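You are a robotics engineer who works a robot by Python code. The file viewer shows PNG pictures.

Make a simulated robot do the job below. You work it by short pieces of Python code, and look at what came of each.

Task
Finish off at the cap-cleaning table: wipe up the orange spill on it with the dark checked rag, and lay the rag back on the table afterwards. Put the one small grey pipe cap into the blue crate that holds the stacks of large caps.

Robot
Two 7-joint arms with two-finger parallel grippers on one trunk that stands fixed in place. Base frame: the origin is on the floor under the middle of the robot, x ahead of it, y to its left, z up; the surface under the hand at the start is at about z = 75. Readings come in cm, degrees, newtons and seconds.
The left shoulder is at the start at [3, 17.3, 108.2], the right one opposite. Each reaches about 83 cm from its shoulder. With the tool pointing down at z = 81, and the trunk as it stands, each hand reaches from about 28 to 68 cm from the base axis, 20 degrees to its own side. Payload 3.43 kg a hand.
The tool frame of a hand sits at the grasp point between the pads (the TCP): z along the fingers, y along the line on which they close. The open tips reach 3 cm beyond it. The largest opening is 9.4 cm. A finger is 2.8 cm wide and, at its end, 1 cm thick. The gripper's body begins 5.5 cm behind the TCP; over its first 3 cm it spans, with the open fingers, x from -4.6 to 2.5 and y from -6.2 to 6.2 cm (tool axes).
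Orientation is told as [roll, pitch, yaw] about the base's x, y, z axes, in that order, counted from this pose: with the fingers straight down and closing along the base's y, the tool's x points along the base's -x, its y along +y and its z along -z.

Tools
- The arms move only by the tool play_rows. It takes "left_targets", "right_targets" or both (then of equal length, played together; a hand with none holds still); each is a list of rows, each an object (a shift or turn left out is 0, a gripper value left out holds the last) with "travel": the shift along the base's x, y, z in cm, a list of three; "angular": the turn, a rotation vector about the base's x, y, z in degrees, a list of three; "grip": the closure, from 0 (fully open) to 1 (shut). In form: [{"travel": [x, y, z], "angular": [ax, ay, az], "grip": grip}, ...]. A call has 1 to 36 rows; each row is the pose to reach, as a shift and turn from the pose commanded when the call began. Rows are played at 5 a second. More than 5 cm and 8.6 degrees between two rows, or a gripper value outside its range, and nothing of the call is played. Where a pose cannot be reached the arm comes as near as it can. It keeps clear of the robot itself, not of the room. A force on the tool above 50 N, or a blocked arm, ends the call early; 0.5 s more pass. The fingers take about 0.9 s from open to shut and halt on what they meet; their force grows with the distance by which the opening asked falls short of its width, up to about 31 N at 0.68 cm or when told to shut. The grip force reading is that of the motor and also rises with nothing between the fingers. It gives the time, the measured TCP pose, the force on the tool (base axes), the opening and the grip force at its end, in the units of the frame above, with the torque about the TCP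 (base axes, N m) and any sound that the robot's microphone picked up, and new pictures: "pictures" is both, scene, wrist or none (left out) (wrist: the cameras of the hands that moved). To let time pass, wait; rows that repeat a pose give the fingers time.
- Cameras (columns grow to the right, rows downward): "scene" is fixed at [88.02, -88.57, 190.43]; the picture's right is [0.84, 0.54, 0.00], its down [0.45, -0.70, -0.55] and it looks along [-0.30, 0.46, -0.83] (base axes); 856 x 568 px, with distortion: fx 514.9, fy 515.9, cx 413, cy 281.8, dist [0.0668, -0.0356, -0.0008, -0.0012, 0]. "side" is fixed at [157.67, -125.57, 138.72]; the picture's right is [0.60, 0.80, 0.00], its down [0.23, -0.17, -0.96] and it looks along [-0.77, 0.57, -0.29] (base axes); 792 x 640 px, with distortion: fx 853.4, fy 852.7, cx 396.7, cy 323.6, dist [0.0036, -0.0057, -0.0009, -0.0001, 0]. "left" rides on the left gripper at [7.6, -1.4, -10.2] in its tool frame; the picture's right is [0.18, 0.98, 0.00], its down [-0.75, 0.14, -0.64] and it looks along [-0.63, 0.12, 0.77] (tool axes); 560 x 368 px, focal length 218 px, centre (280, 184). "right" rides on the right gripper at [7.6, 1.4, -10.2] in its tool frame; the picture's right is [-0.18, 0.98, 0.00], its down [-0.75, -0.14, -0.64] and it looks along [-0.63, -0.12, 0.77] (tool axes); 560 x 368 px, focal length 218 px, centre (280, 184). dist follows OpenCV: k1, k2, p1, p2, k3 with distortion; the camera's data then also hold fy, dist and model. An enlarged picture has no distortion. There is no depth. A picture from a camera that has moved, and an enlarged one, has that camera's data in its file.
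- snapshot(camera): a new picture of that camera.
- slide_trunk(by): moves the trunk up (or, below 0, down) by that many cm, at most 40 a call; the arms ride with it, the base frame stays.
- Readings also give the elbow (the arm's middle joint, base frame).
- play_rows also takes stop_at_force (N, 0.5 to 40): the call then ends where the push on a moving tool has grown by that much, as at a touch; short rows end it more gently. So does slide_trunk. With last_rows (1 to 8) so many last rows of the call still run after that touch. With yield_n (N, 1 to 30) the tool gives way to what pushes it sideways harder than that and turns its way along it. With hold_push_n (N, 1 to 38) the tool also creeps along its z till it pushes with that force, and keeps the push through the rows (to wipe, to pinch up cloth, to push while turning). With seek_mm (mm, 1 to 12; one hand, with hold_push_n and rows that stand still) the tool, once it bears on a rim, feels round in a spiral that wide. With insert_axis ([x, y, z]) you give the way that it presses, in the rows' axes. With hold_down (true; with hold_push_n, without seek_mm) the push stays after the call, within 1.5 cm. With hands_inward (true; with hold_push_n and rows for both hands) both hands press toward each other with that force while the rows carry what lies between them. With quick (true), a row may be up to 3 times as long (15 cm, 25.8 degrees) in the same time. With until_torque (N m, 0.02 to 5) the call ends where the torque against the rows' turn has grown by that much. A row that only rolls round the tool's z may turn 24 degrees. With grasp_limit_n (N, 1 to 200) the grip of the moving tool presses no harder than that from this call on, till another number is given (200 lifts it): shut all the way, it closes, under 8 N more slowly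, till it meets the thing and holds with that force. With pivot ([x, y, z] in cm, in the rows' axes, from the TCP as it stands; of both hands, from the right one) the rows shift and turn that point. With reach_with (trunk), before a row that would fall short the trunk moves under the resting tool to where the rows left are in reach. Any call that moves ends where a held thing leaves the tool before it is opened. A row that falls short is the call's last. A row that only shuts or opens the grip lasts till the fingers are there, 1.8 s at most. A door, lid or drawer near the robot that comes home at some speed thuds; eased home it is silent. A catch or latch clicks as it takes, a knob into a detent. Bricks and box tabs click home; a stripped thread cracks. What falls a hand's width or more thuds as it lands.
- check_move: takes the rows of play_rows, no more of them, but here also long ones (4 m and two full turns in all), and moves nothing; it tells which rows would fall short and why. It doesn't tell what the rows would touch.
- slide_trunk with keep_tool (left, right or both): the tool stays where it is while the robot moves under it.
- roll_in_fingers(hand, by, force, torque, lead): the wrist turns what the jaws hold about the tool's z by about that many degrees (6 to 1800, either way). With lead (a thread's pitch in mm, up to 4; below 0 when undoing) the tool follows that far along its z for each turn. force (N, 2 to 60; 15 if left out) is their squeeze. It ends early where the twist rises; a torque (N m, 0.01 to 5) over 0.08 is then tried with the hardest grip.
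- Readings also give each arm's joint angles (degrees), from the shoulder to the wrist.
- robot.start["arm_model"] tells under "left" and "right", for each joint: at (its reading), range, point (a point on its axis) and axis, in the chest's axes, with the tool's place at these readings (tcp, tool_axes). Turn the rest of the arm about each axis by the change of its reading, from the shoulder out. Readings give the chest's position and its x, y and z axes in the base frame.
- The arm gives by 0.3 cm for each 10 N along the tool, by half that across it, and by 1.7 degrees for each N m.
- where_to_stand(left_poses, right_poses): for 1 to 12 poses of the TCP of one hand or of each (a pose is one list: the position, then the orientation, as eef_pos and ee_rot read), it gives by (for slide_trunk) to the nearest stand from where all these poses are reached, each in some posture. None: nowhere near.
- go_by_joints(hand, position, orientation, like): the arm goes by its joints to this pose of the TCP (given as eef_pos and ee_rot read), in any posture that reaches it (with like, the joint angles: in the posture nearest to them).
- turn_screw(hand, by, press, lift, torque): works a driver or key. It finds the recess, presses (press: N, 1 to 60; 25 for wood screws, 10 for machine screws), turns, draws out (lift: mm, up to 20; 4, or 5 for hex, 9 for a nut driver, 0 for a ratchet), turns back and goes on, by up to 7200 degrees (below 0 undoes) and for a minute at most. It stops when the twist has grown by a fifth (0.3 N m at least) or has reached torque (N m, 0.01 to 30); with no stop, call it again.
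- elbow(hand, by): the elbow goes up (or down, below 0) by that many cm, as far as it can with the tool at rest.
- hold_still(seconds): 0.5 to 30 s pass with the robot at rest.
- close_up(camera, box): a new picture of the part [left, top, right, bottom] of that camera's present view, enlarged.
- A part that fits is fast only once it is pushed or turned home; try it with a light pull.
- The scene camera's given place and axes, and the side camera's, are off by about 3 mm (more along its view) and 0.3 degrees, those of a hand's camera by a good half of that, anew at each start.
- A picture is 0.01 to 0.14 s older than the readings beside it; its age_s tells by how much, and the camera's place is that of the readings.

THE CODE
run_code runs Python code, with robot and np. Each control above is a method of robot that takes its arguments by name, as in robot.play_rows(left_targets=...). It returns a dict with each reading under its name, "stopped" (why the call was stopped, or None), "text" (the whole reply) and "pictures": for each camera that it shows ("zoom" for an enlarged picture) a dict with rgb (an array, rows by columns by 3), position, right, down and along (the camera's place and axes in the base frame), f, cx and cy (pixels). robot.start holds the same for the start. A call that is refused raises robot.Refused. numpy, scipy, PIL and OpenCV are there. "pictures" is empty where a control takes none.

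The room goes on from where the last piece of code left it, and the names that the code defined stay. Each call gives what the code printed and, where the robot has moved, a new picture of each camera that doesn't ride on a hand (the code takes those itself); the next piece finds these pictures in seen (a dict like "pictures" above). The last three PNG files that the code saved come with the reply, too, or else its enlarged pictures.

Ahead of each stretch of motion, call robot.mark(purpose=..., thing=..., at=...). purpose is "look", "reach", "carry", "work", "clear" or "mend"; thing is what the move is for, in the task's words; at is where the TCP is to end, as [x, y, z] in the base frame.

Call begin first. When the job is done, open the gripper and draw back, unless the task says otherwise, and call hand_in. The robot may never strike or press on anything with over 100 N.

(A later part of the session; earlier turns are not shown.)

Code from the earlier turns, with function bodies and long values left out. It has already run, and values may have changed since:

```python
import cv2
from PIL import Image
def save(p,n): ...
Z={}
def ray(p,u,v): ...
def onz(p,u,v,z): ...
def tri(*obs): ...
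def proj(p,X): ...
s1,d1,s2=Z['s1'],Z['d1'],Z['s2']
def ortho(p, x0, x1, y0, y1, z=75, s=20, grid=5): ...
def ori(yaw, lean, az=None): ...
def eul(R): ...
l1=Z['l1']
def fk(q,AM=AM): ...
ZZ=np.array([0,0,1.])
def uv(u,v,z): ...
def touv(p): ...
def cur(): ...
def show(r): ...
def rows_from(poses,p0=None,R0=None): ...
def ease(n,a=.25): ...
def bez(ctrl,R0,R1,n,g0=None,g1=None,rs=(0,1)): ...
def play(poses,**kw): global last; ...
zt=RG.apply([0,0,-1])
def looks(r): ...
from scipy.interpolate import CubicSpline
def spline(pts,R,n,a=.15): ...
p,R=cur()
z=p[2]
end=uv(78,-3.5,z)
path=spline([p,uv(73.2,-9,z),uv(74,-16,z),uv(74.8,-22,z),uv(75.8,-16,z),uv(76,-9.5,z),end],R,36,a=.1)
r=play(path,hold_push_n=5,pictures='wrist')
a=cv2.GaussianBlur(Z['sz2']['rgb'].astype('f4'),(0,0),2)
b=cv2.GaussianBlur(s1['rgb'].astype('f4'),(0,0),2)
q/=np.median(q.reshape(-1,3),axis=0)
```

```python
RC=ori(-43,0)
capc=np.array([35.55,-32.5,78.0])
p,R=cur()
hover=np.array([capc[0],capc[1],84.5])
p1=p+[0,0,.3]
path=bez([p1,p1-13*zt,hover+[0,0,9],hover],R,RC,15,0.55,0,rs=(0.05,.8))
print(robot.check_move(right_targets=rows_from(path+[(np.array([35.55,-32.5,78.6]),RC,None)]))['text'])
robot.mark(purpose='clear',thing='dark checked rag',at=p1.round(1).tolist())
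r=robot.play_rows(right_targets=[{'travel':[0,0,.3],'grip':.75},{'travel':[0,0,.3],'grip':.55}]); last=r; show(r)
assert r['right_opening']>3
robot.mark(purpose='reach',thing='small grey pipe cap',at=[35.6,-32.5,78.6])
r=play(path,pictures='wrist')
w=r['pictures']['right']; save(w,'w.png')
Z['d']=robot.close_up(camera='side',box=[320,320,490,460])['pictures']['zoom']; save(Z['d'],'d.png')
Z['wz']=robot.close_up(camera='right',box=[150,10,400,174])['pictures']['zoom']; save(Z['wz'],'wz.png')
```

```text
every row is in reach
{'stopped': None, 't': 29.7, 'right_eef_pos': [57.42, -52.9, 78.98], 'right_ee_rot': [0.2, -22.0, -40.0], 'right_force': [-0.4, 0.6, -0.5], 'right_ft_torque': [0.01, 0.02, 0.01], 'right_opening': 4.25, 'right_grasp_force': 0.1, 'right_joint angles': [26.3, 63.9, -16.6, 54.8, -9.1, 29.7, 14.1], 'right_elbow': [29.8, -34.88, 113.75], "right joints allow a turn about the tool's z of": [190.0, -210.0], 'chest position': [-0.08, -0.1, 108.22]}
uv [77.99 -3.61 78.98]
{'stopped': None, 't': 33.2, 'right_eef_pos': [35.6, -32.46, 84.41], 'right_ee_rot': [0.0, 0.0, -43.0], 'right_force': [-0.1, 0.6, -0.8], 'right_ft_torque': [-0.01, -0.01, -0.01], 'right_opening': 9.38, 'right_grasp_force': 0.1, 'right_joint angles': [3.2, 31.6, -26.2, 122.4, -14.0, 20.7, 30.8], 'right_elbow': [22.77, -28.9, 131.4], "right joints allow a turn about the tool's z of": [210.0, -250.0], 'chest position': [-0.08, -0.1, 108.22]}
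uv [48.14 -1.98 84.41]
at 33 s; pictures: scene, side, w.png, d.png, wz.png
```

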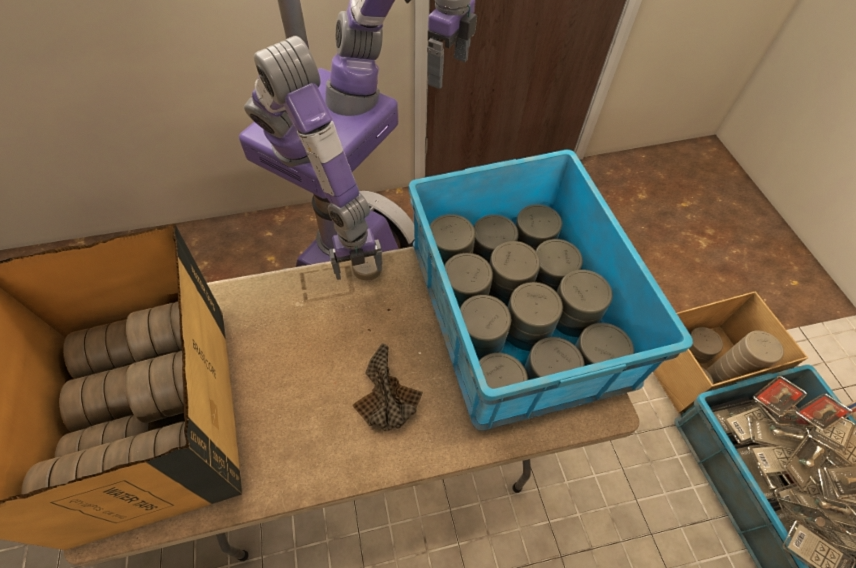

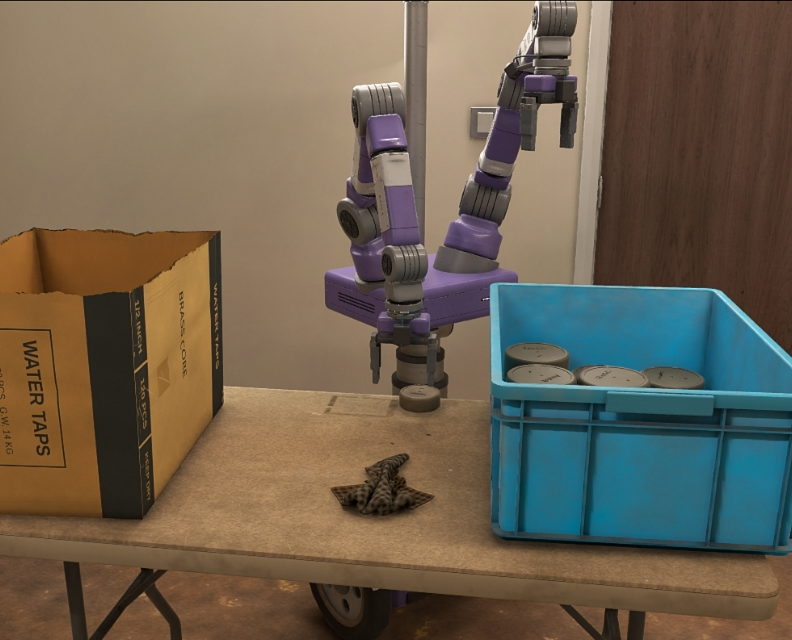

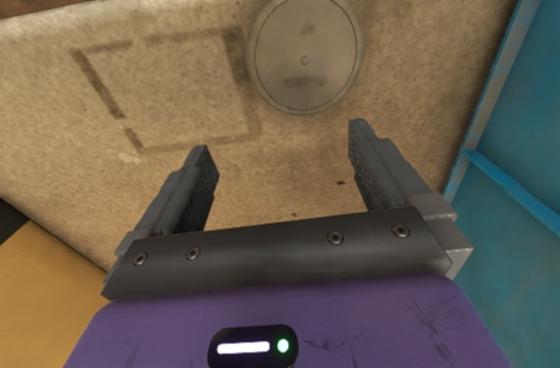

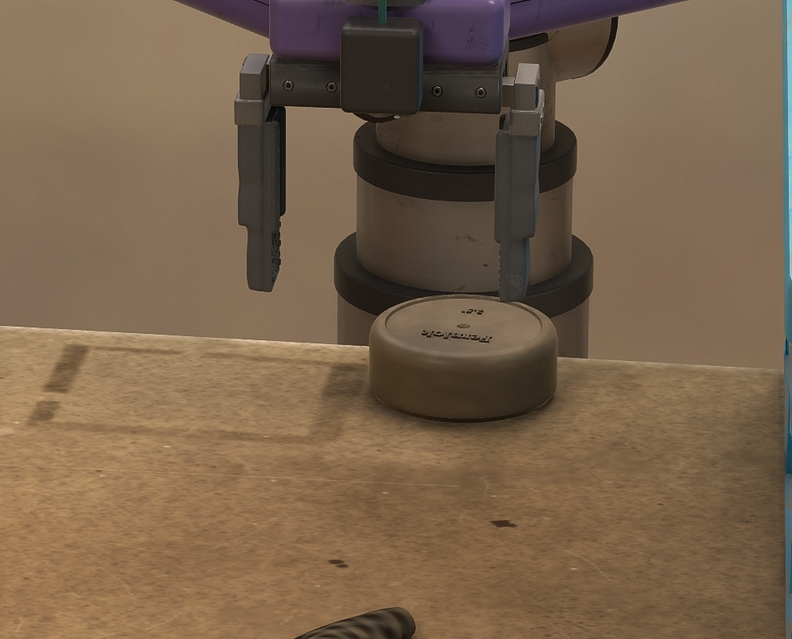

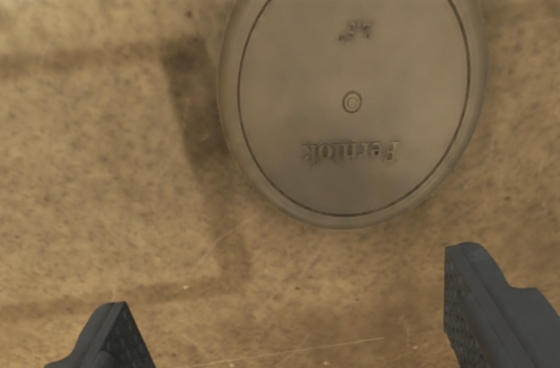

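```python
print(r['text'])
print('path z',[round(x[0][2],1) for x in path])
c,e=tri((Z['wz'],352,101),(Z['d'],463,325)); print(c,e,touv(c))
Z['s']=robot.close_up(camera='scene',box=[315,230,405,300])['pictures']['zoom']; save(Z['s'],'s.png')
w=robot.snapshot(camera='right')['pictures']['right']
print(onz(w,305,60,c[2]))
Image.fromarray(ortho(w,24,46,-40,-18,z=c[2],s=35,grid=2)).save('o1.png')
a=ortho(s2,36,84,-54,-4,z=98.6,s=12); b=ortho(l1,36,84,-54,-4,z=98.6,s=12)
Image.fromarray(np.hstack([a,b])).save('o2.png')
```

```text
t: 33.2
left_eef_pos: [42.88, -3.79, 127.55]
left_ee_rot: [0.0, 0.0, 0.1]
left_force: [-0.1, -0.9, 0.1]
left_ft_torque: [0.0, 0.04, -0.03]
left_opening: 9.38
left_grasp_force: 0.1
left_joint angles: [-42.0, 38.7, -4.4, 44.4, -13.6, 109.1, 35.1]
left_elbow: [20.13, 10.98, 134.88]
right_eef_pos: [35.6, -32.46, 84.41]
right_ee_rot: [0.0, 0.0, -43.0]
right_force: [-0.1, 0.6, -0.8]
right_ft_torque: [-0.01, -0.01, -0.01]
right_opening: 9.38
right_grasp_force: 0.1
right_joint angles: [3.2, 31.6, -26.2, 122.4, -14.0, 20.7, 30.8]
right_elbow: [22.77, -28.9, 131.4]
right joints allow a turn about the tool's z of: [210.0, -250.0]
trunk travel left (down, up): [-19.9, 21.1]
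chest position: [-0.08, -0.1, 108.22]
chest axes: [[1.0, 0.0, 0.0], [0.0, 1.0, 0.0], [0.0, 0.0, 1.0]]
path z [np.float64(79.4), np.float64(80.5), np.float64(82.3), np.float64(84.4), np.float64(86.2), np.float64(87.7), np.float64(88.8), np.float64(89.5), np.float64(89.9), np.float64(89.8), np.float64(89.2), np.float64(87.9), np.float64(86.2), np.float64(84.9), np.float64(84.5)]
[ 34.11 -27.54  77.75] [0.17, 0.17] [43.83  0.83 77.75]
[ 34.29952855 -27.7223059   77.75      ]
at 33 s; pictures: s.png, o1.png, o2.png
```

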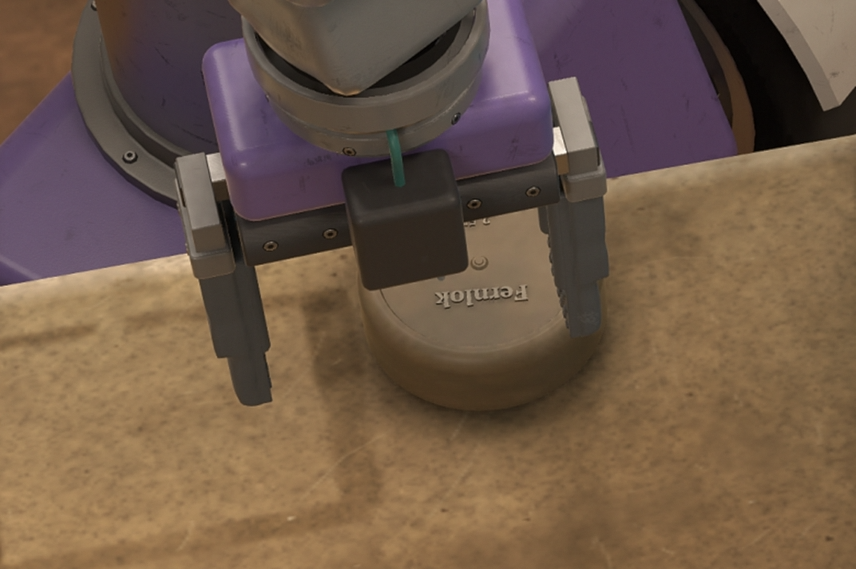

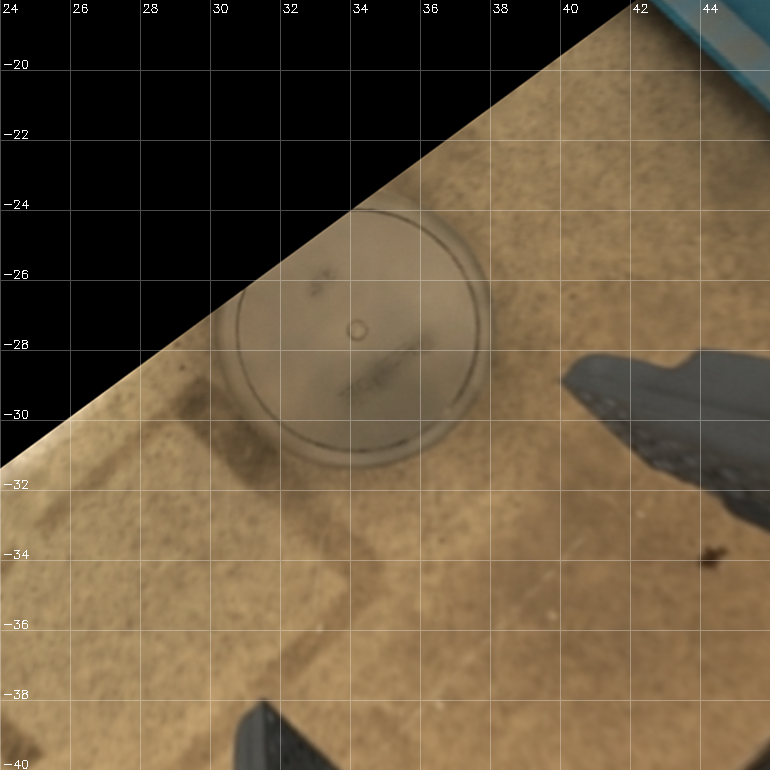

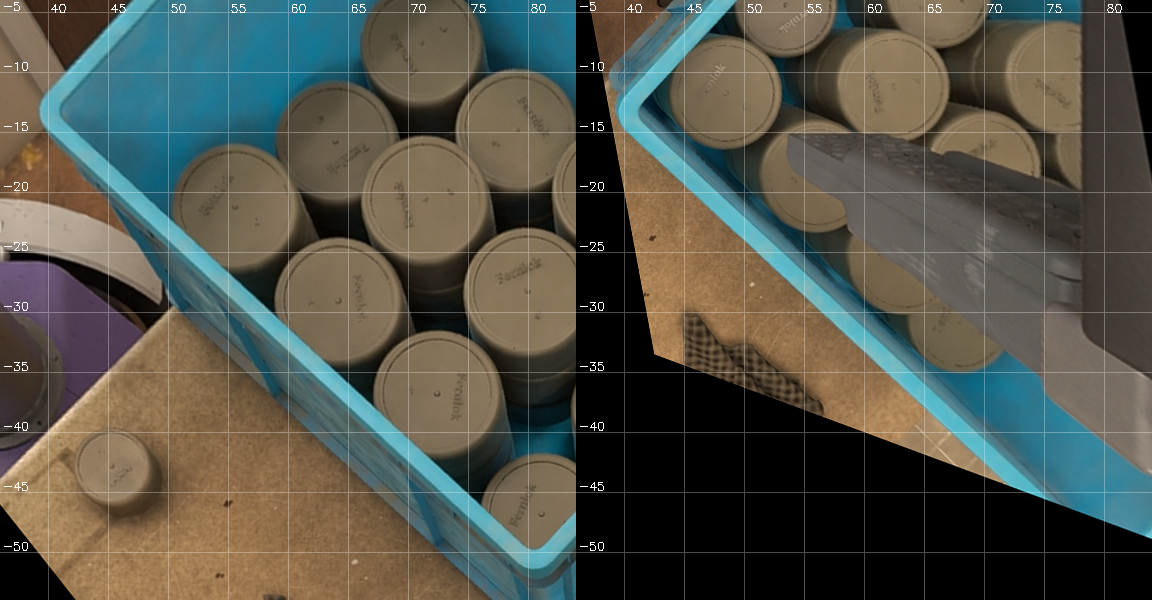

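```python
print(tri((Z['wz'],352,101),(Z['d'],463,325),(Z['s'],479,262)))
capc=np.array([34.17,-27.47,77.8])
p,R=cur()
robot.mark(purpose='reach',thing='small grey pipe cap',at=[34.2,-27.5,78.5])
h=np.array([capc[0],capc[1],82.0])
path=bez([p,h+[0,0,2.6],h],R,RC,5)
print(robot.check_move(right_targets=rows_from(path+[(h-[0,0,3.6],RC,None)]))['text'])
r=play(path,pictures='wrist')
w=r['pictures']['right']; save(w,'w.png')
Z['d']=robot.close_up(camera='side',box=[320,320,490,460])['pictures']['zoom']; save(Z['d'],'d.png')
Image.fromarray(ortho(w,24,46,-38,-18,z=77.8,s=35,grid=2)).save('o1.png')
```

```text
(array([ 34.15, -27.46,  77.79]), [0.09, 0.26, 0.17])
every row is in reach
{'stopped': None, 't': 34.5, 'right_eef_pos': [34.16, -27.43, 82.0], 'right_ee_rot': [-0.2, -0.1, -43.0], 'right_force': [-0.1, 0.3, 0.0], 'right_ft_torque': [0.0, -0.01, 0.02], 'right_opening': 9.38, 'right_grasp_force': 0.1, 'right_joint angles': [-4.5, 36.3, -28.4, 128.8, -13.4, 12.2, 37.7], 'right_elbow': [24.79, -25.57, 130.87], "right joints allow a turn about the tool's z of": [210.0, -260.0], 'chest position': [-0.07, -0.1, 108.21]}
uv [43.8   0.95 82.  ]
at 35 s; pictures: scene, side, w.png, d.png, o1.png
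```

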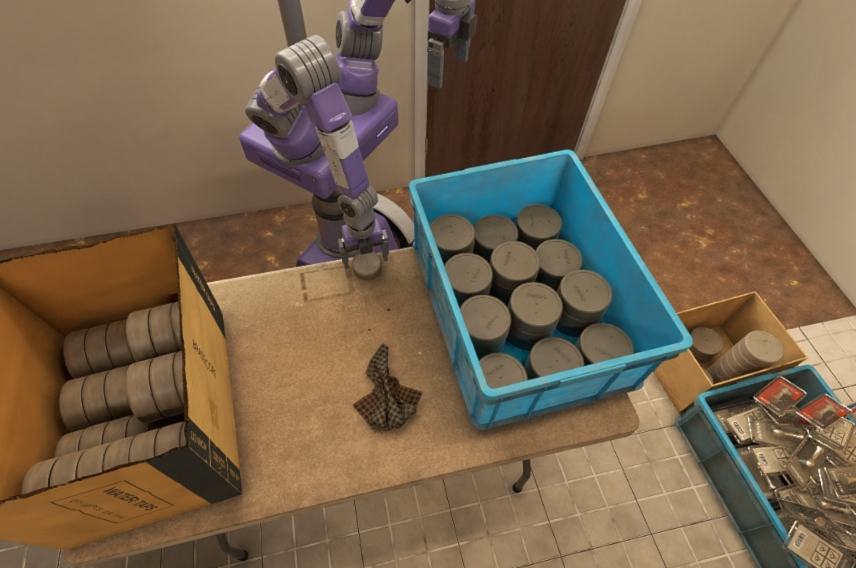

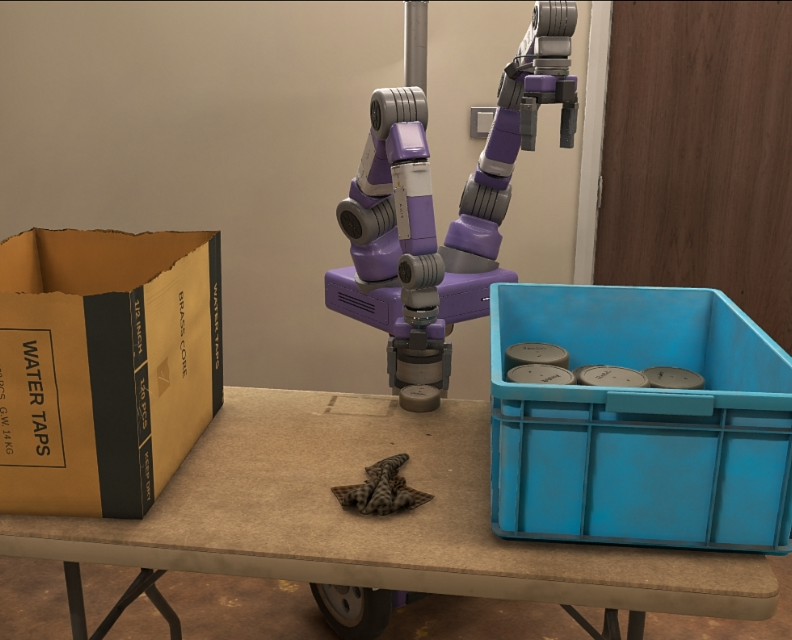

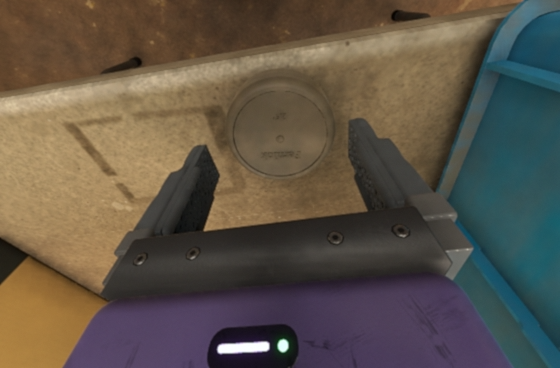

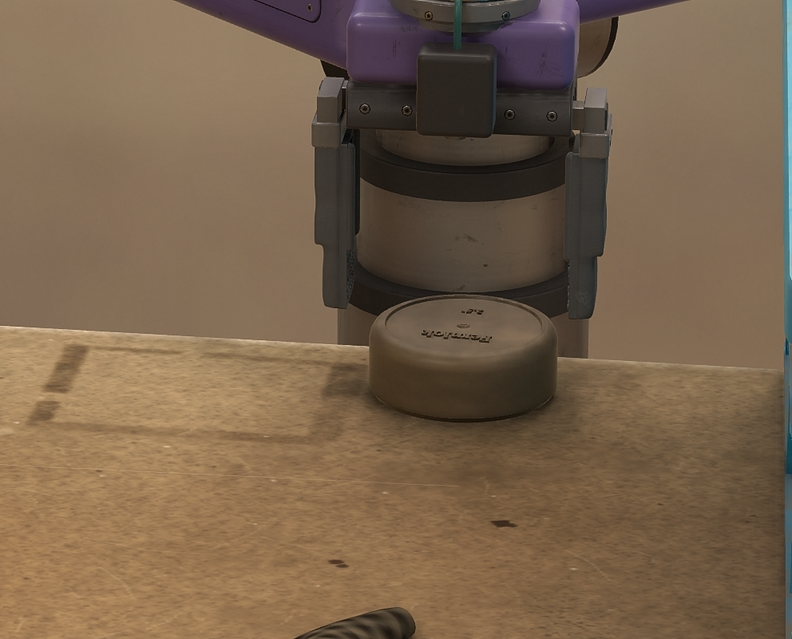

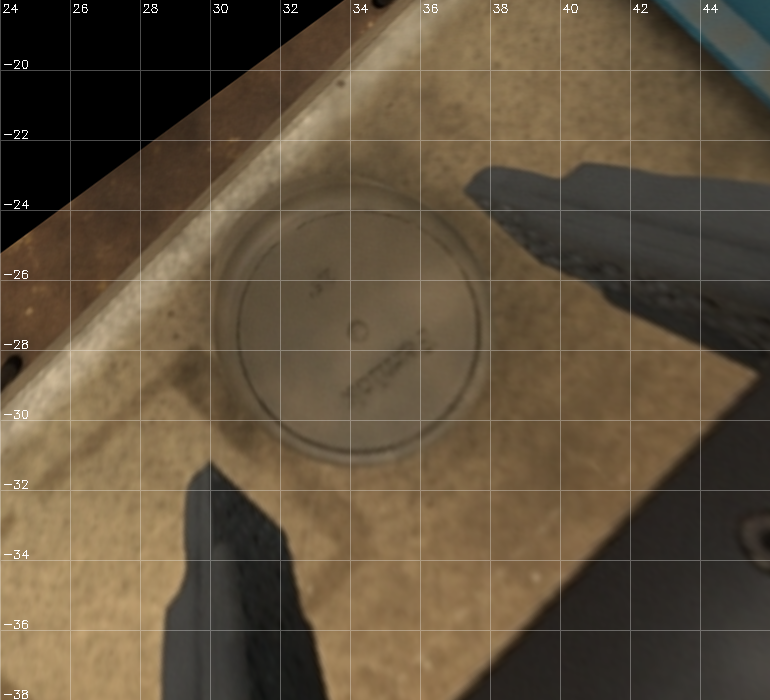

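```python
p,R=cur()
g=np.array([34.2,-27.45,78.45])
r=play([(p+(g-p)*e,R,None) for e in [.15,.45,.75,.93,1]])
assert r['stopped'] is None and abs(r['right_force'][2])<4
r=robot.play_rows(right_targets=[{'grip':1}],grasp_limit_n=22,pictures='wrist'); last=r; show(r)
w=r['pictures']['right']; save(w,'w.png')
Z['d']=robot.close_up(camera='side',box=[320,320,490,460])['pictures']['zoom']; save(Z['d'],'d.png')
N=np.array([np.sin(np.radians(43)),np.cos(np.radians(43)),0]); T=np.array([N[1],-N[0],0])
def tn(t,n,z): return t*T+n*N+z*ZZ
B1=np.array([61.54,-22.34,88.0]); print(B1@T,B1@N)
p,R=cur(); tB,nB=B1@T,B1@N+0.7
end=tn(tB,nB,95)
path=bez([p,p+[0,0,24],tn(46,3,110),tn(53,22,107),tn(56,nB+1,109),tn(tB-1,nB,102),end],R,R,19)
for x in path: print(round(x[0]@T,1),round(x[0]@N,1),round(x[0][2],1), np.linalg.norm(x[0]+[0,0,20.5]-[2.92,-17.44,108.2]).round(1))
print(robot.check_move(right_targets=rows_from(path+[(end-[0,0,4],R,None)]))['text'])
```

```text
{'stopped': None, 't': 35.8, 'right_eef_pos': [34.16, -27.56, 78.32], 'right_ee_rot': [0.0, 0.0, -42.9], 'right_force': [0.0, -0.5, -0.4], 'right_ft_torque': [0.02, 0.02, 0.03], 'right_opening': 9.38, 'right_grasp_force': 0.1, 'right_joint angles': [-0.7, 42.6, -26.4, 127.0, -12.8, 7.1, 37.1], 'right_elbow': [27.3, -25.95, 127.98], "right joints allow a turn about the tool's z of": [220.0, -270.0], 'chest position': [-0.08, -0.1, 108.22]}
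uv [43.88  0.85 78.32]
{'stopped': None, 't': 37.3, 'right_eef_pos': [34.16, -27.56, 78.36], 'right_ee_rot': [0.0, 0.0, -42.9], 'right_force': [0.1, -0.6, 0.1], 'right_mean force': [0.21, -0.14, 0.21], 'right_ft_torque': [-0.01, -0.01, 0.0], 'right_opening': 8.06, 'right_grasp_force': 17.7, 'right_joint angles': [-0.7, 42.5, -26.4, 127.1, -12.8, 7.1, 37.1], 'right_elbow': [27.09, -25.99, 127.79], "right joints allow a turn about the tool's z of": [220.0, -270.0], 'chest position': [-0.08, -0.1, 108.22]}
uv [43.88  0.85 78.36]
60.24335016143996 25.631737384073887
43.8 3.1 78.8 34.0
43.8 3.1 80.1 33.7
43.8 3.1 82.2 33.3
43.9 3.2 85.1 33.0
44.0 3.3 88.9 33.2
44.4 3.7 92.9 34.0
44.9 4.5 96.8 35.6
45.8 6.0 100.4 38.1
47.1 8.4 103.3 41.3
48.7 11.4 105.3 44.8
50.5 14.9 106.4 48.3
52.4 18.4 106.6 51.8
54.4 21.8 106.1 55.1
56.6 24.7 104.4 57.9
58.4 26.1 101.5 59.3
59.5 26.3 98.7 59.7
60.0 26.3 96.7 59.7
60.2 26.3 95.4 59.7
60.2 26.3 95.0 59.7
every row is in reach
at 37 s; pictures: scene, side, w.png, d.png
```

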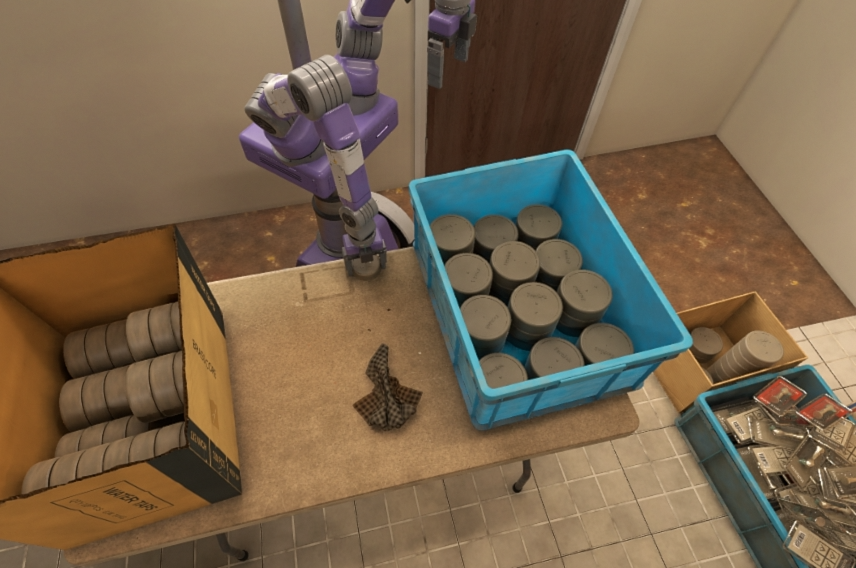

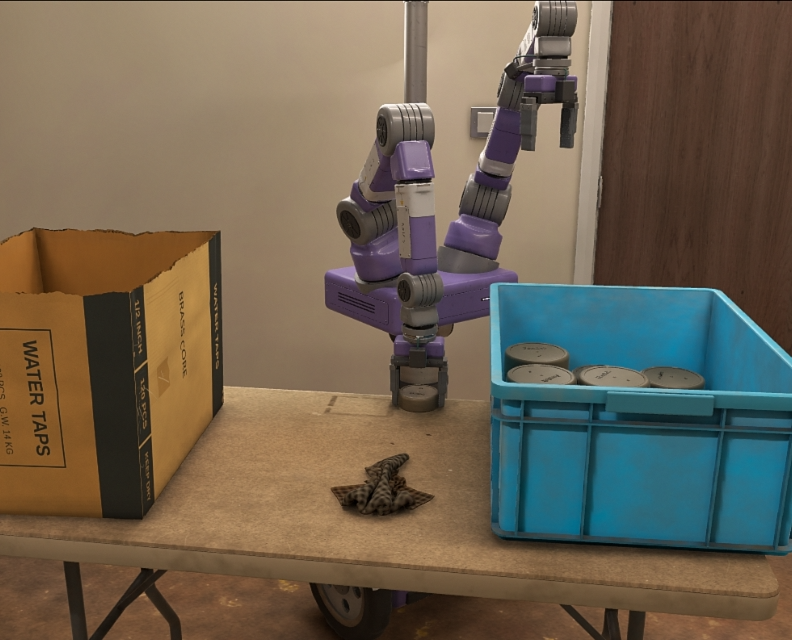

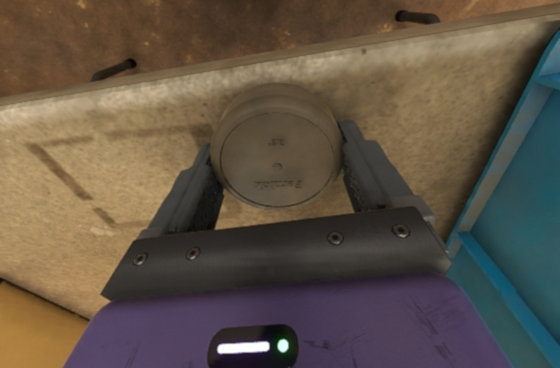

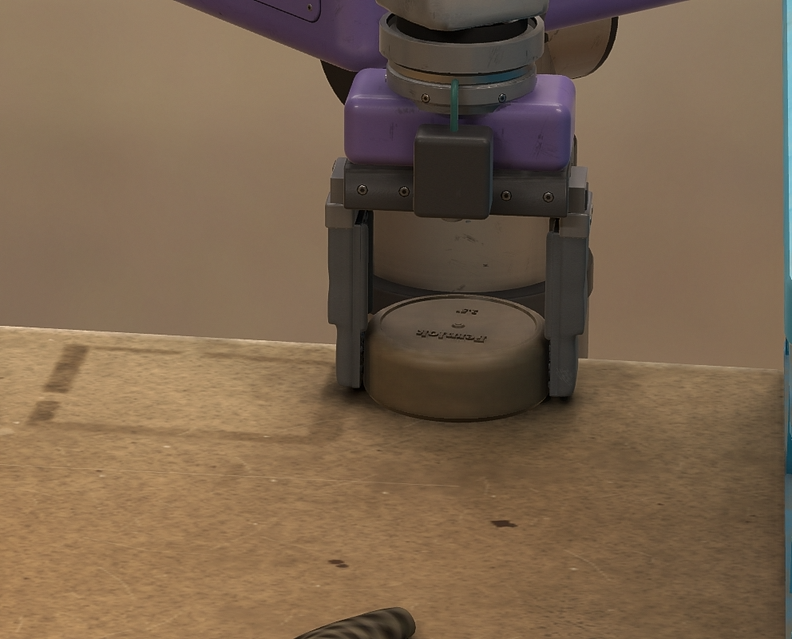

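```python
robot.mark(purpose='carry',thing='small grey pipe cap into the blue crate',at=[round(end[0],1),round(end[1],1),91.4])
path=bez([p,p+[0,0,24],tn(46,3,110),tn(53,22,107),tn(56,nB+1,109),tn(tB-1,nB,102),tn(tB,nB,94)],R,R,20)
r=play(path,pictures='wrist')
w=r['pictures']['right']; save(w,'w.png')
Z['d']=robot.close_up(camera='side',box=[470,280,640,420])['pictures']['zoom']; save(Z['d'],'d.png')
Z['s']=robot.close_up(camera='scene',box=[400,200,560,320])['pictures']['zoom']; save(Z['s'],'s.png')
```

```text
{'stopped': None, 't': 41.7, 'right_eef_pos': [62.07, -21.76, 94.0], 'right_ee_rot': [0.0, 0.0, -42.9], 'right_force': [0.3, -0.3, -0.8], 'right_ft_torque': [0.02, 0.01, -0.02], 'right_opening': 8.06, 'right_grasp_force': 17.9, 'right_joint angles': [-6.9, 61.5, -23.0, 47.6, 0.1, 71.3, 38.6], 'right_elbow': [33.31, -19.71, 120.56], "right joints allow a turn about the tool's z of": [150.0, -230.0], 'chest position': [-0.07, -0.1, 108.22]}
uv [61.54 23.23 94.  ]
at 42 s; pictures: scene, side, w.png, d.png, s.png
```

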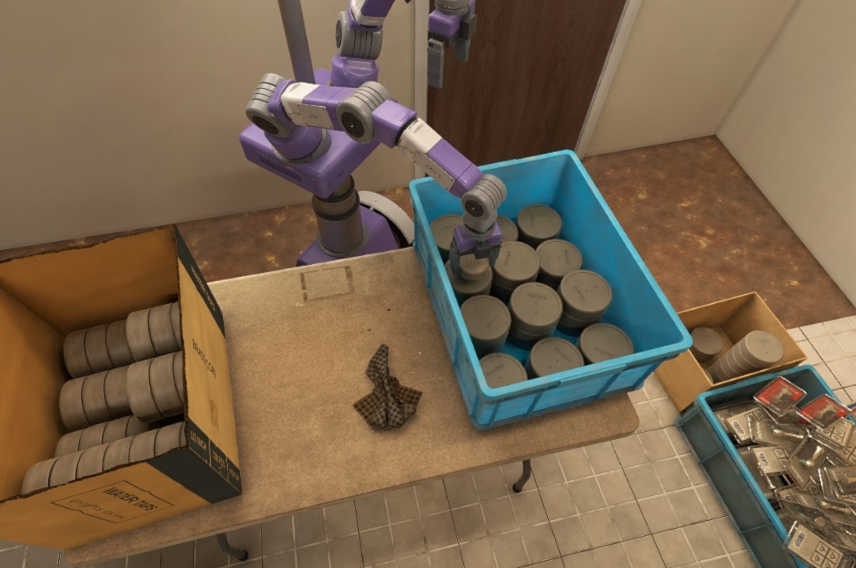

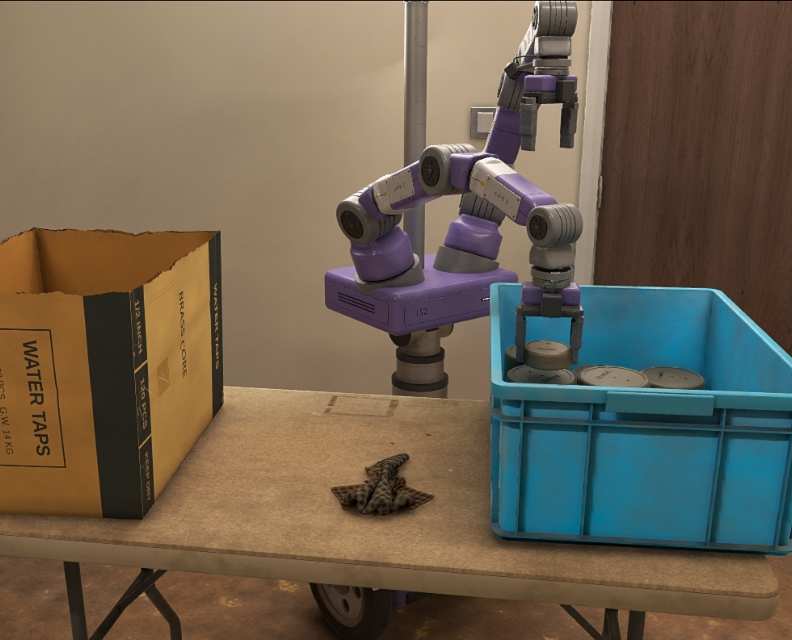

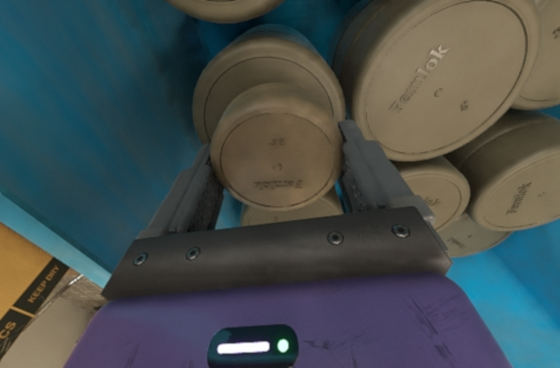

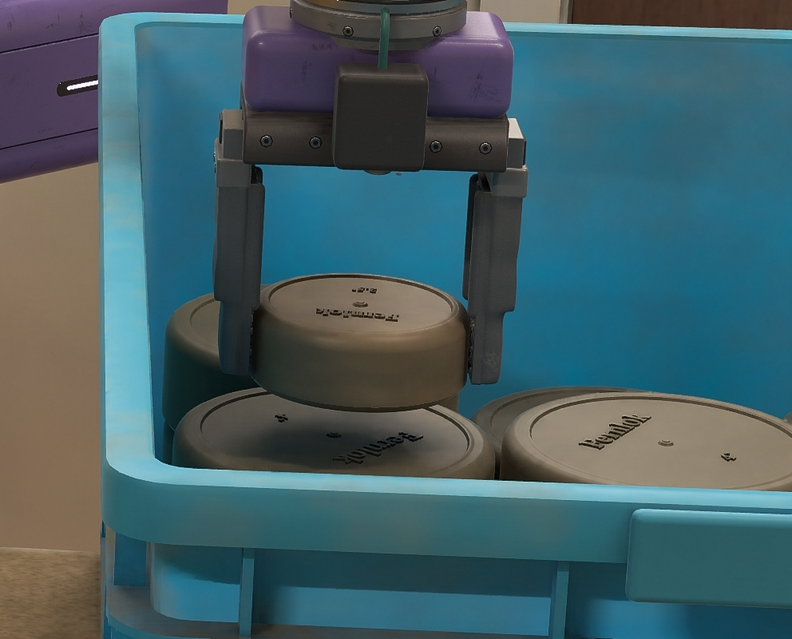

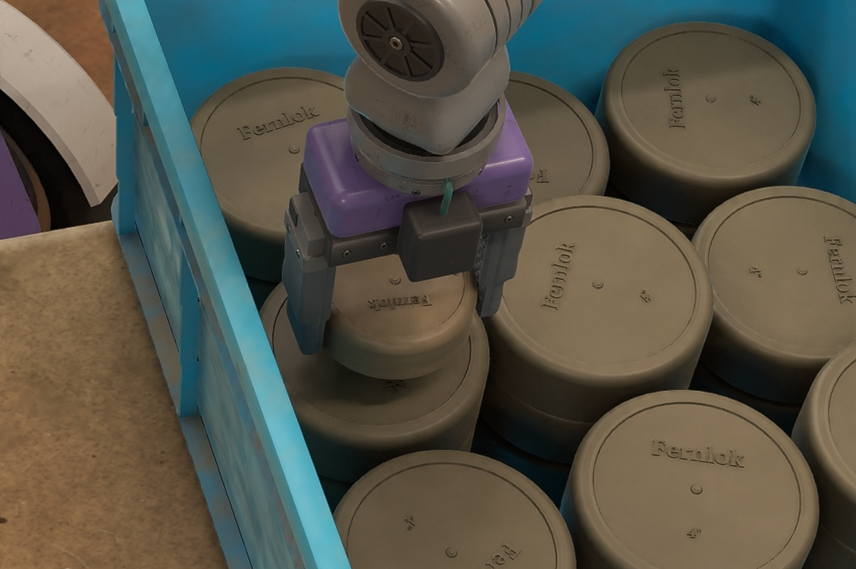

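```python
print('B2',tri((w,438,93),(Z['s'],598,285)))
a=ortho(w,52,74,-32,-8,z=88,s=25,grid=2); b=ortho(Z['s'],52,74,-32,-8,z=88,s=25,grid=2)
p,R=cur()
for im in (a,b): cv2.circle(im,(int((p[0]-52)*25),int((-8-p[1])*25)),int(4.1*25),(255,0,0),1)
Image.fromarray(np.hstack([a,b])).save('o1.png')
```

```text
B2 (array([ 69.58, -12.87,  88.2 ]), [0.0, 0.0])
at 42 s; pictures: o1.png
```

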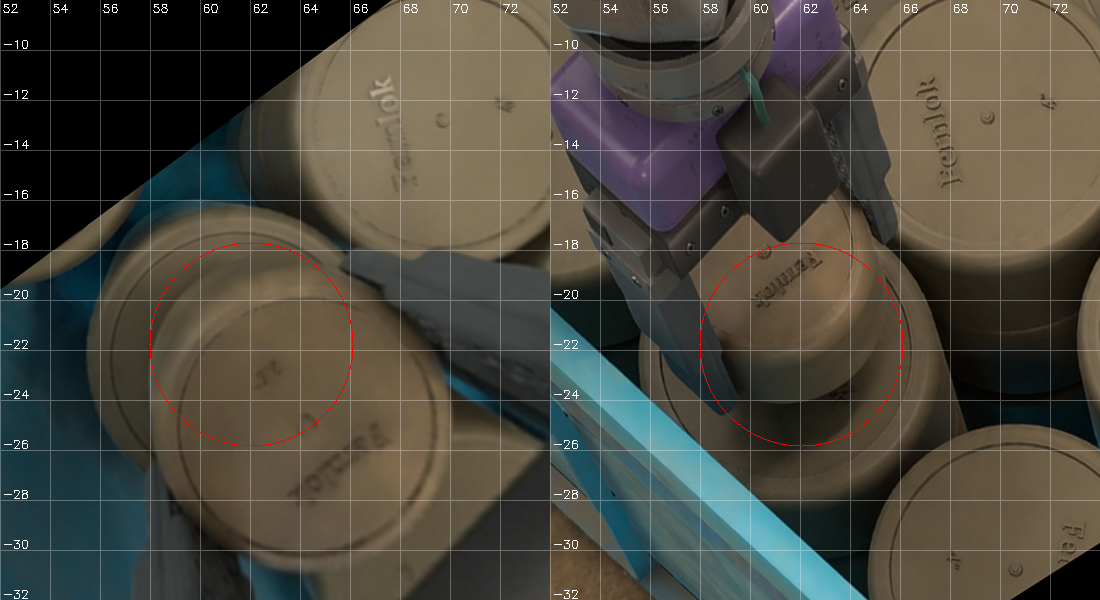

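```python
p,R=cur()
xy=p-0.35*N
zs=[93.55,93.05,92.55,92.15,91.85,91.6,91.4,91.2,91.0,90.8]
path=[(np.r_[(p+(xy-p)*min(1,(i+1)/4))[:2],z],R,None) for i,z in enumerate(zs)]
r=play(path,stop_at_force=3,pictures='wrist')
w=r['pictures']['right']; save(w,'w.png')
Z['s']=robot.close_up(camera='scene',box=[400,200,560,320])['pictures']['zoom']; save(Z['s'],'s.png')
```

```text
{'stopped': "stopped in row 8 (right hand): the force on the tool changed by as much as was asked; the commanded pose now lies on the row's line, as far along as the tool got", 't': 43.8, 'right_eef_pos': [61.97, -22.02, 91.74], 'right_ee_rot': [0.1, 0.0, -42.9], 'right_force': [-0.5, -0.1, 0.3], 'right_ft_torque': [0.04, -0.03, 0.01], 'right_opening': 8.06, 'right_grasp_force': 18.4, 'right_joint angles': [-6.2, 62.5, -22.9, 49.8, 0.1, 68.0, 38.4], 'right_elbow': [33.03, -19.7, 120.02], "right joints allow a turn about the tool's z of": [150.0, -230.0], 'chest position': [-0.08, -0.1, 108.21]}
uv [61.63 22.97 91.74]
at 44 s; pictures: scene, side, w.png, s.png
```

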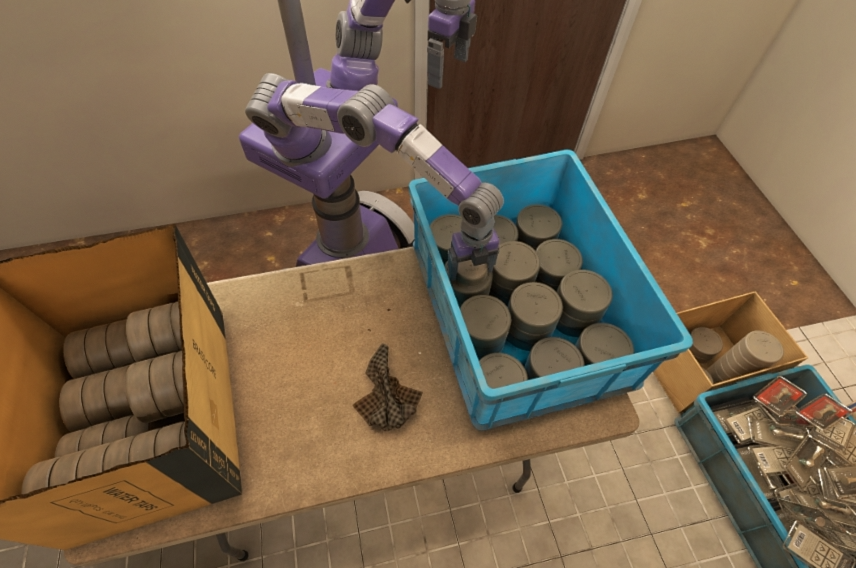

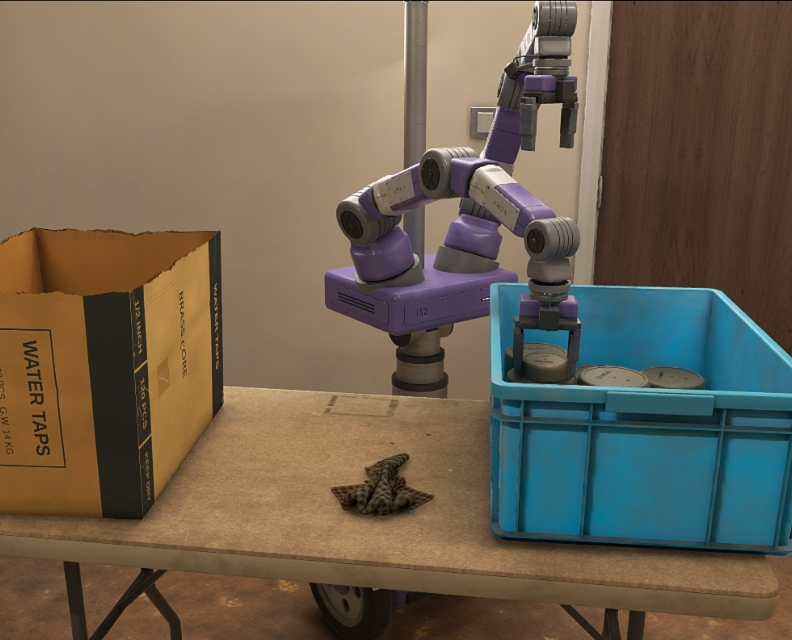

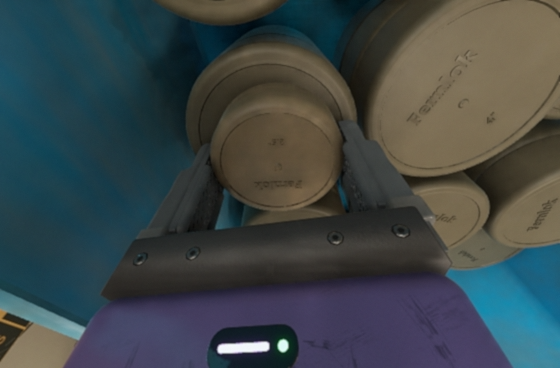

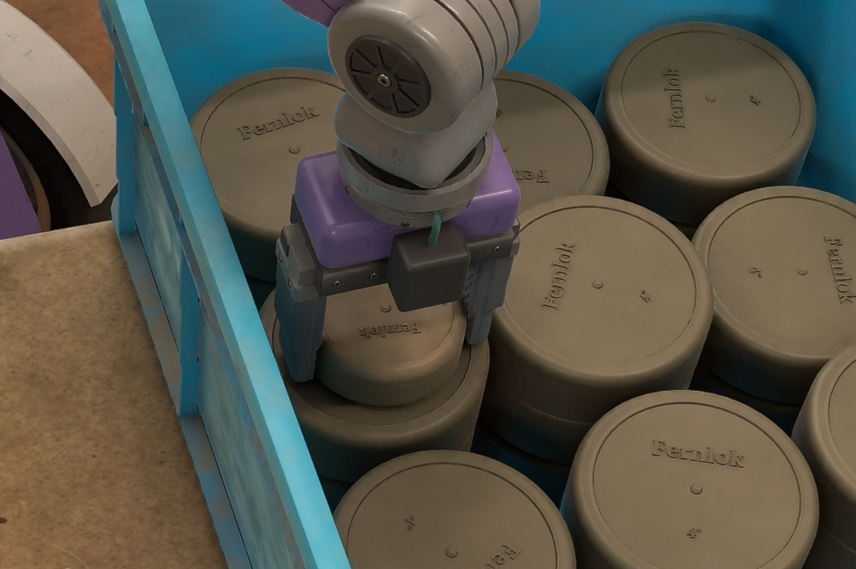

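```python
p,R=cur()
end=np.array([48.,-28.,111.])
path=bez([p,p+[0,0,9],p-1*T+[0,0,14],p-6*T+[0,0,18],end],R,R,11)
for x in path: print(round(x[0]@T,1),round(x[0]@N,1),round(x[0][2],1), np.linalg.norm(x[0]+[0,0,20.5]-[2.92,-17.44,108.2]).round(1))
ck=robot.check_move(right_targets=rows_from(path))['text']; print(ck)
assert 'every row' in ck
robot.mark(purpose='clear',thing='small grey pipe cap',at=end.tolist())
r=robot.play_rows(right_targets=[{'grip':0}]); last=r; show(r)
assert r['right_opening']>9
r=play(path,pictures='wrist'); print(r['text'])
w=r['pictures']['right']; save(w,'w.png')
Z['s']=robot.close_up(camera='scene',box=[400,200,560,320])['pictures']['zoom']; save(Z['s'],'s.png')
Z['dz3']=robot.close_up(camera='side',box=[250,425,382,531])['pictures']['zoom']; save(Z['dz3'],'d.png')
```

```text
60.3 26.2 92.4 59.4
60.3 26.2 94.3 59.6
60.1 26.1 97.5 59.8
59.5 26.0 101.1 60.0
58.3 25.5 104.4 59.6
56.8 23.9 107.2 58.4
55.5 21.2 109.1 56.5
54.7 18.0 110.1 54.6
54.3 14.8 110.7 53.0
54.2 12.9 110.9 52.1
54.2 12.3 111.0 51.8
every row is in reach
{'stopped': None, 't': 44.5, 'right_eef_pos': [61.92, -22.05, 91.74], 'right_ee_rot': [0.0, 0.0, -42.9], 'right_force': [0.5, 0.0, 0.3], 'right_mean force': [0.0, -0.08, 0.14], 'right_ft_torque': [-0.02, -0.01, 0.0], 'right_opening': 9.41, 'right_grasp_force': 0.0, 'right_joint angles': [-6.3, 62.4, -22.9, 50.1, 0.1, 67.8, 38.3], 'right_elbow': [33.07, -19.78, 120.27], "right joints allow a turn about the tool's z of": [150.0, -230.0], 'chest position': [-0.07, -0.1, 108.22]}
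uv [61.61 22.91 91.74]
{'stopped': None, 't': 47.1, 'right_eef_pos': [47.79, -27.98, 111.02], 'right_ee_rot': [0.1, -0.1, -42.9], 'right_force': [0.0, -0.5, 0.2], 'right_ft_torque': [0.02, 0.0, -0.01], 'right_opening': 9.41, 'right_grasp_force': 0.1, 'right_joint angles': [-17.5, 23.5, -28.4, 81.3, -9.3, 74.8, 36.6], 'right_elbow': [18.65, -23.93, 135.79], "right joints allow a turn about the tool's z of": [180.0, -220.0], 'chest position': [-0.09, -0.1, 108.22]}
uv [ 54.59   9.28 111.02]
t: 47.1
left_eef_pos: [42.87, -3.79, 127.55]
left_ee_rot: [0.0, 0.0, 0.1]
left_force: [-0.3, 0.3, -0.2]
left_ft_torque: [-0.03, 0.0, 0.04]
left_opening: 9.38
left_grasp_force: 0.1
left_joint angles: [-42.0, 38.7, -4.4, 44.4, -13.6, 109.1, 35.1]
left_elbow: [20.13, 10.98, 134.88]
right_eef_pos: [47.79, -27.98, 111.02]
right_ee_rot: [0.1, -0.1, -42.9]
right_force: [0.0, -0.5, 0.2]
right_ft_torque: [0.02, 0.0, -0.01]
right_opening: 9.41
right_grasp_force: 0.1
right_joint angles: [-17.5, 23.5, -28.4, 81.3, -9.3, 74.8, 36.6]
right_elbow: [18.65, -23.93, 135.79]
right joints allow a turn about the tool's z of: [180.0, -220.0]
trunk travel left (down, up): [-19.9, 21.1]
chest position: [-0.09, -0.1, 108.22]
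chest axes: [[1.0, 0.0, 0.0001], [0.0, 1.0, 0.0], [-0.0001, 0.0, 1.0]]
at 47 s; pictures: scene, side, w.png, s.png, d.png
```

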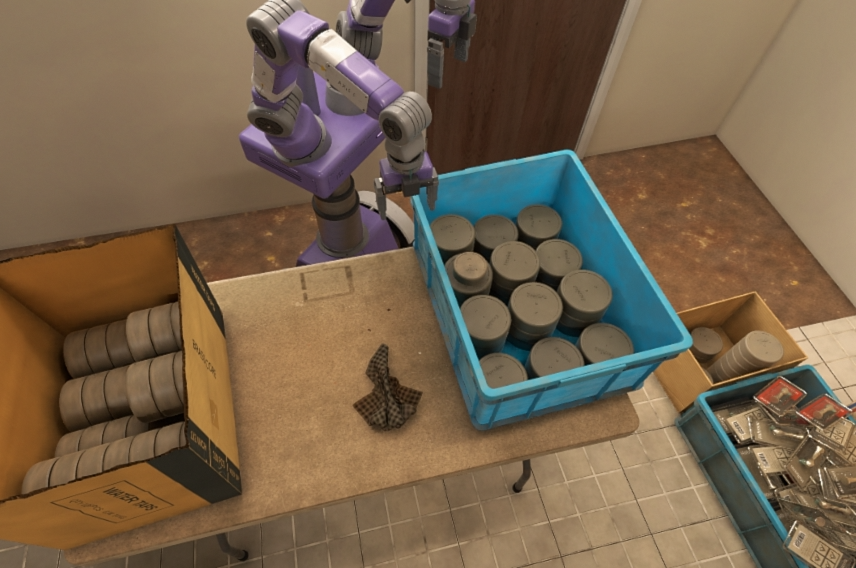

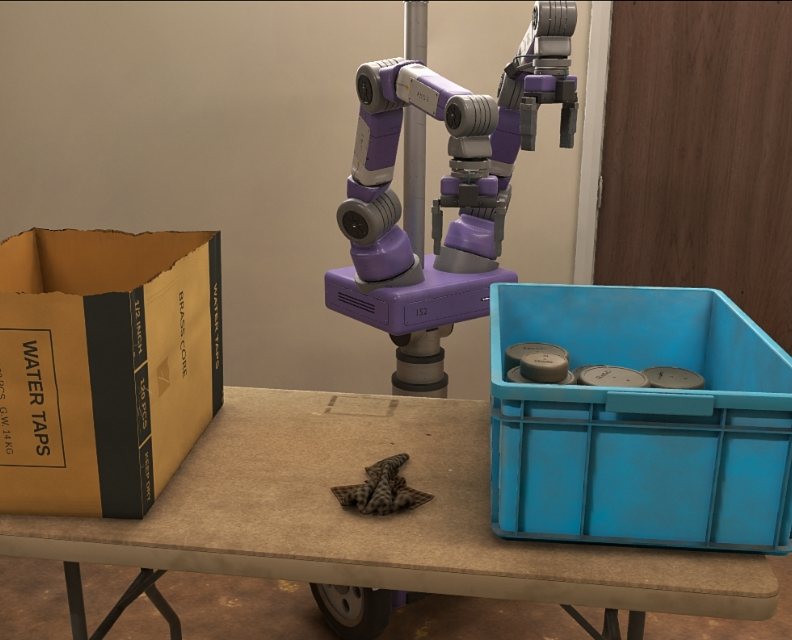

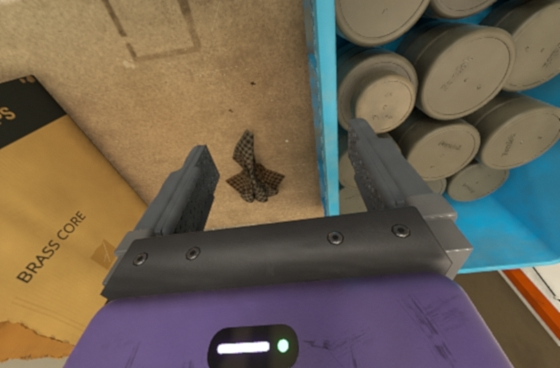

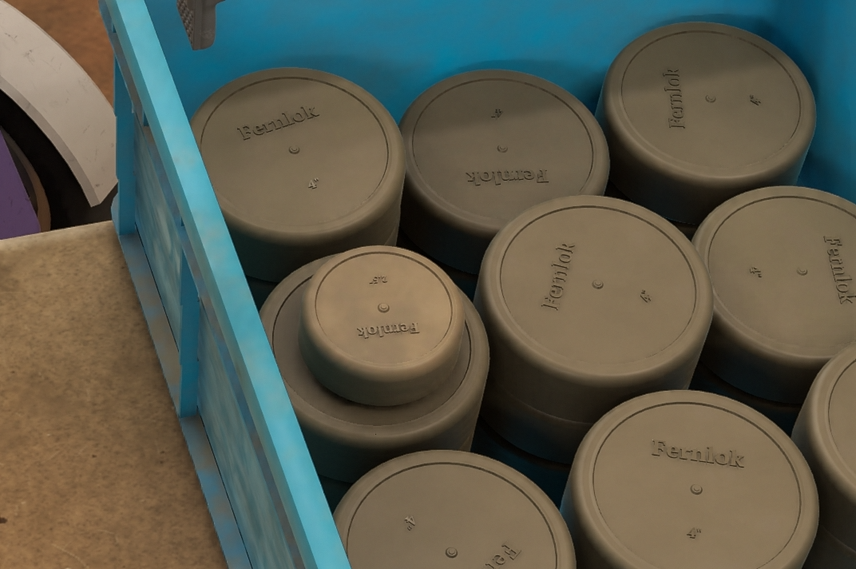

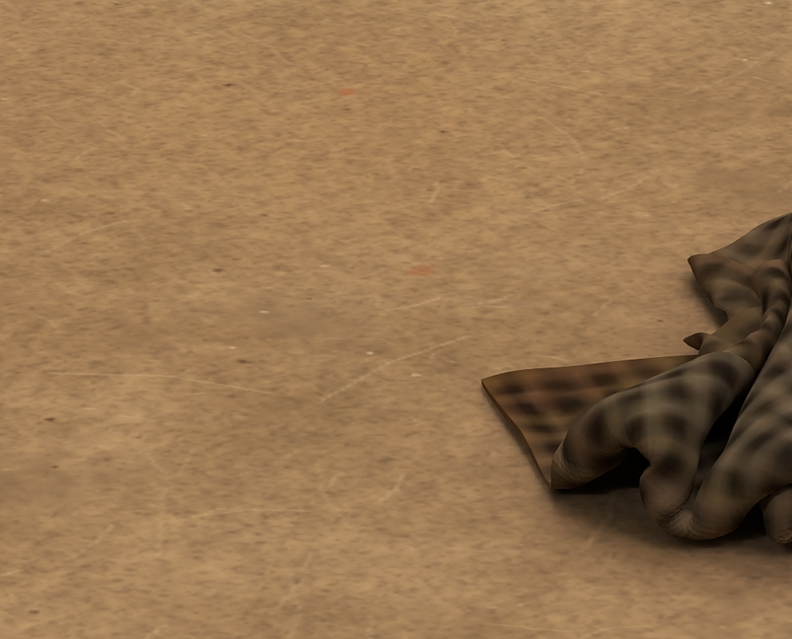

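Request:
hand_in()

```text
Handed in.
```

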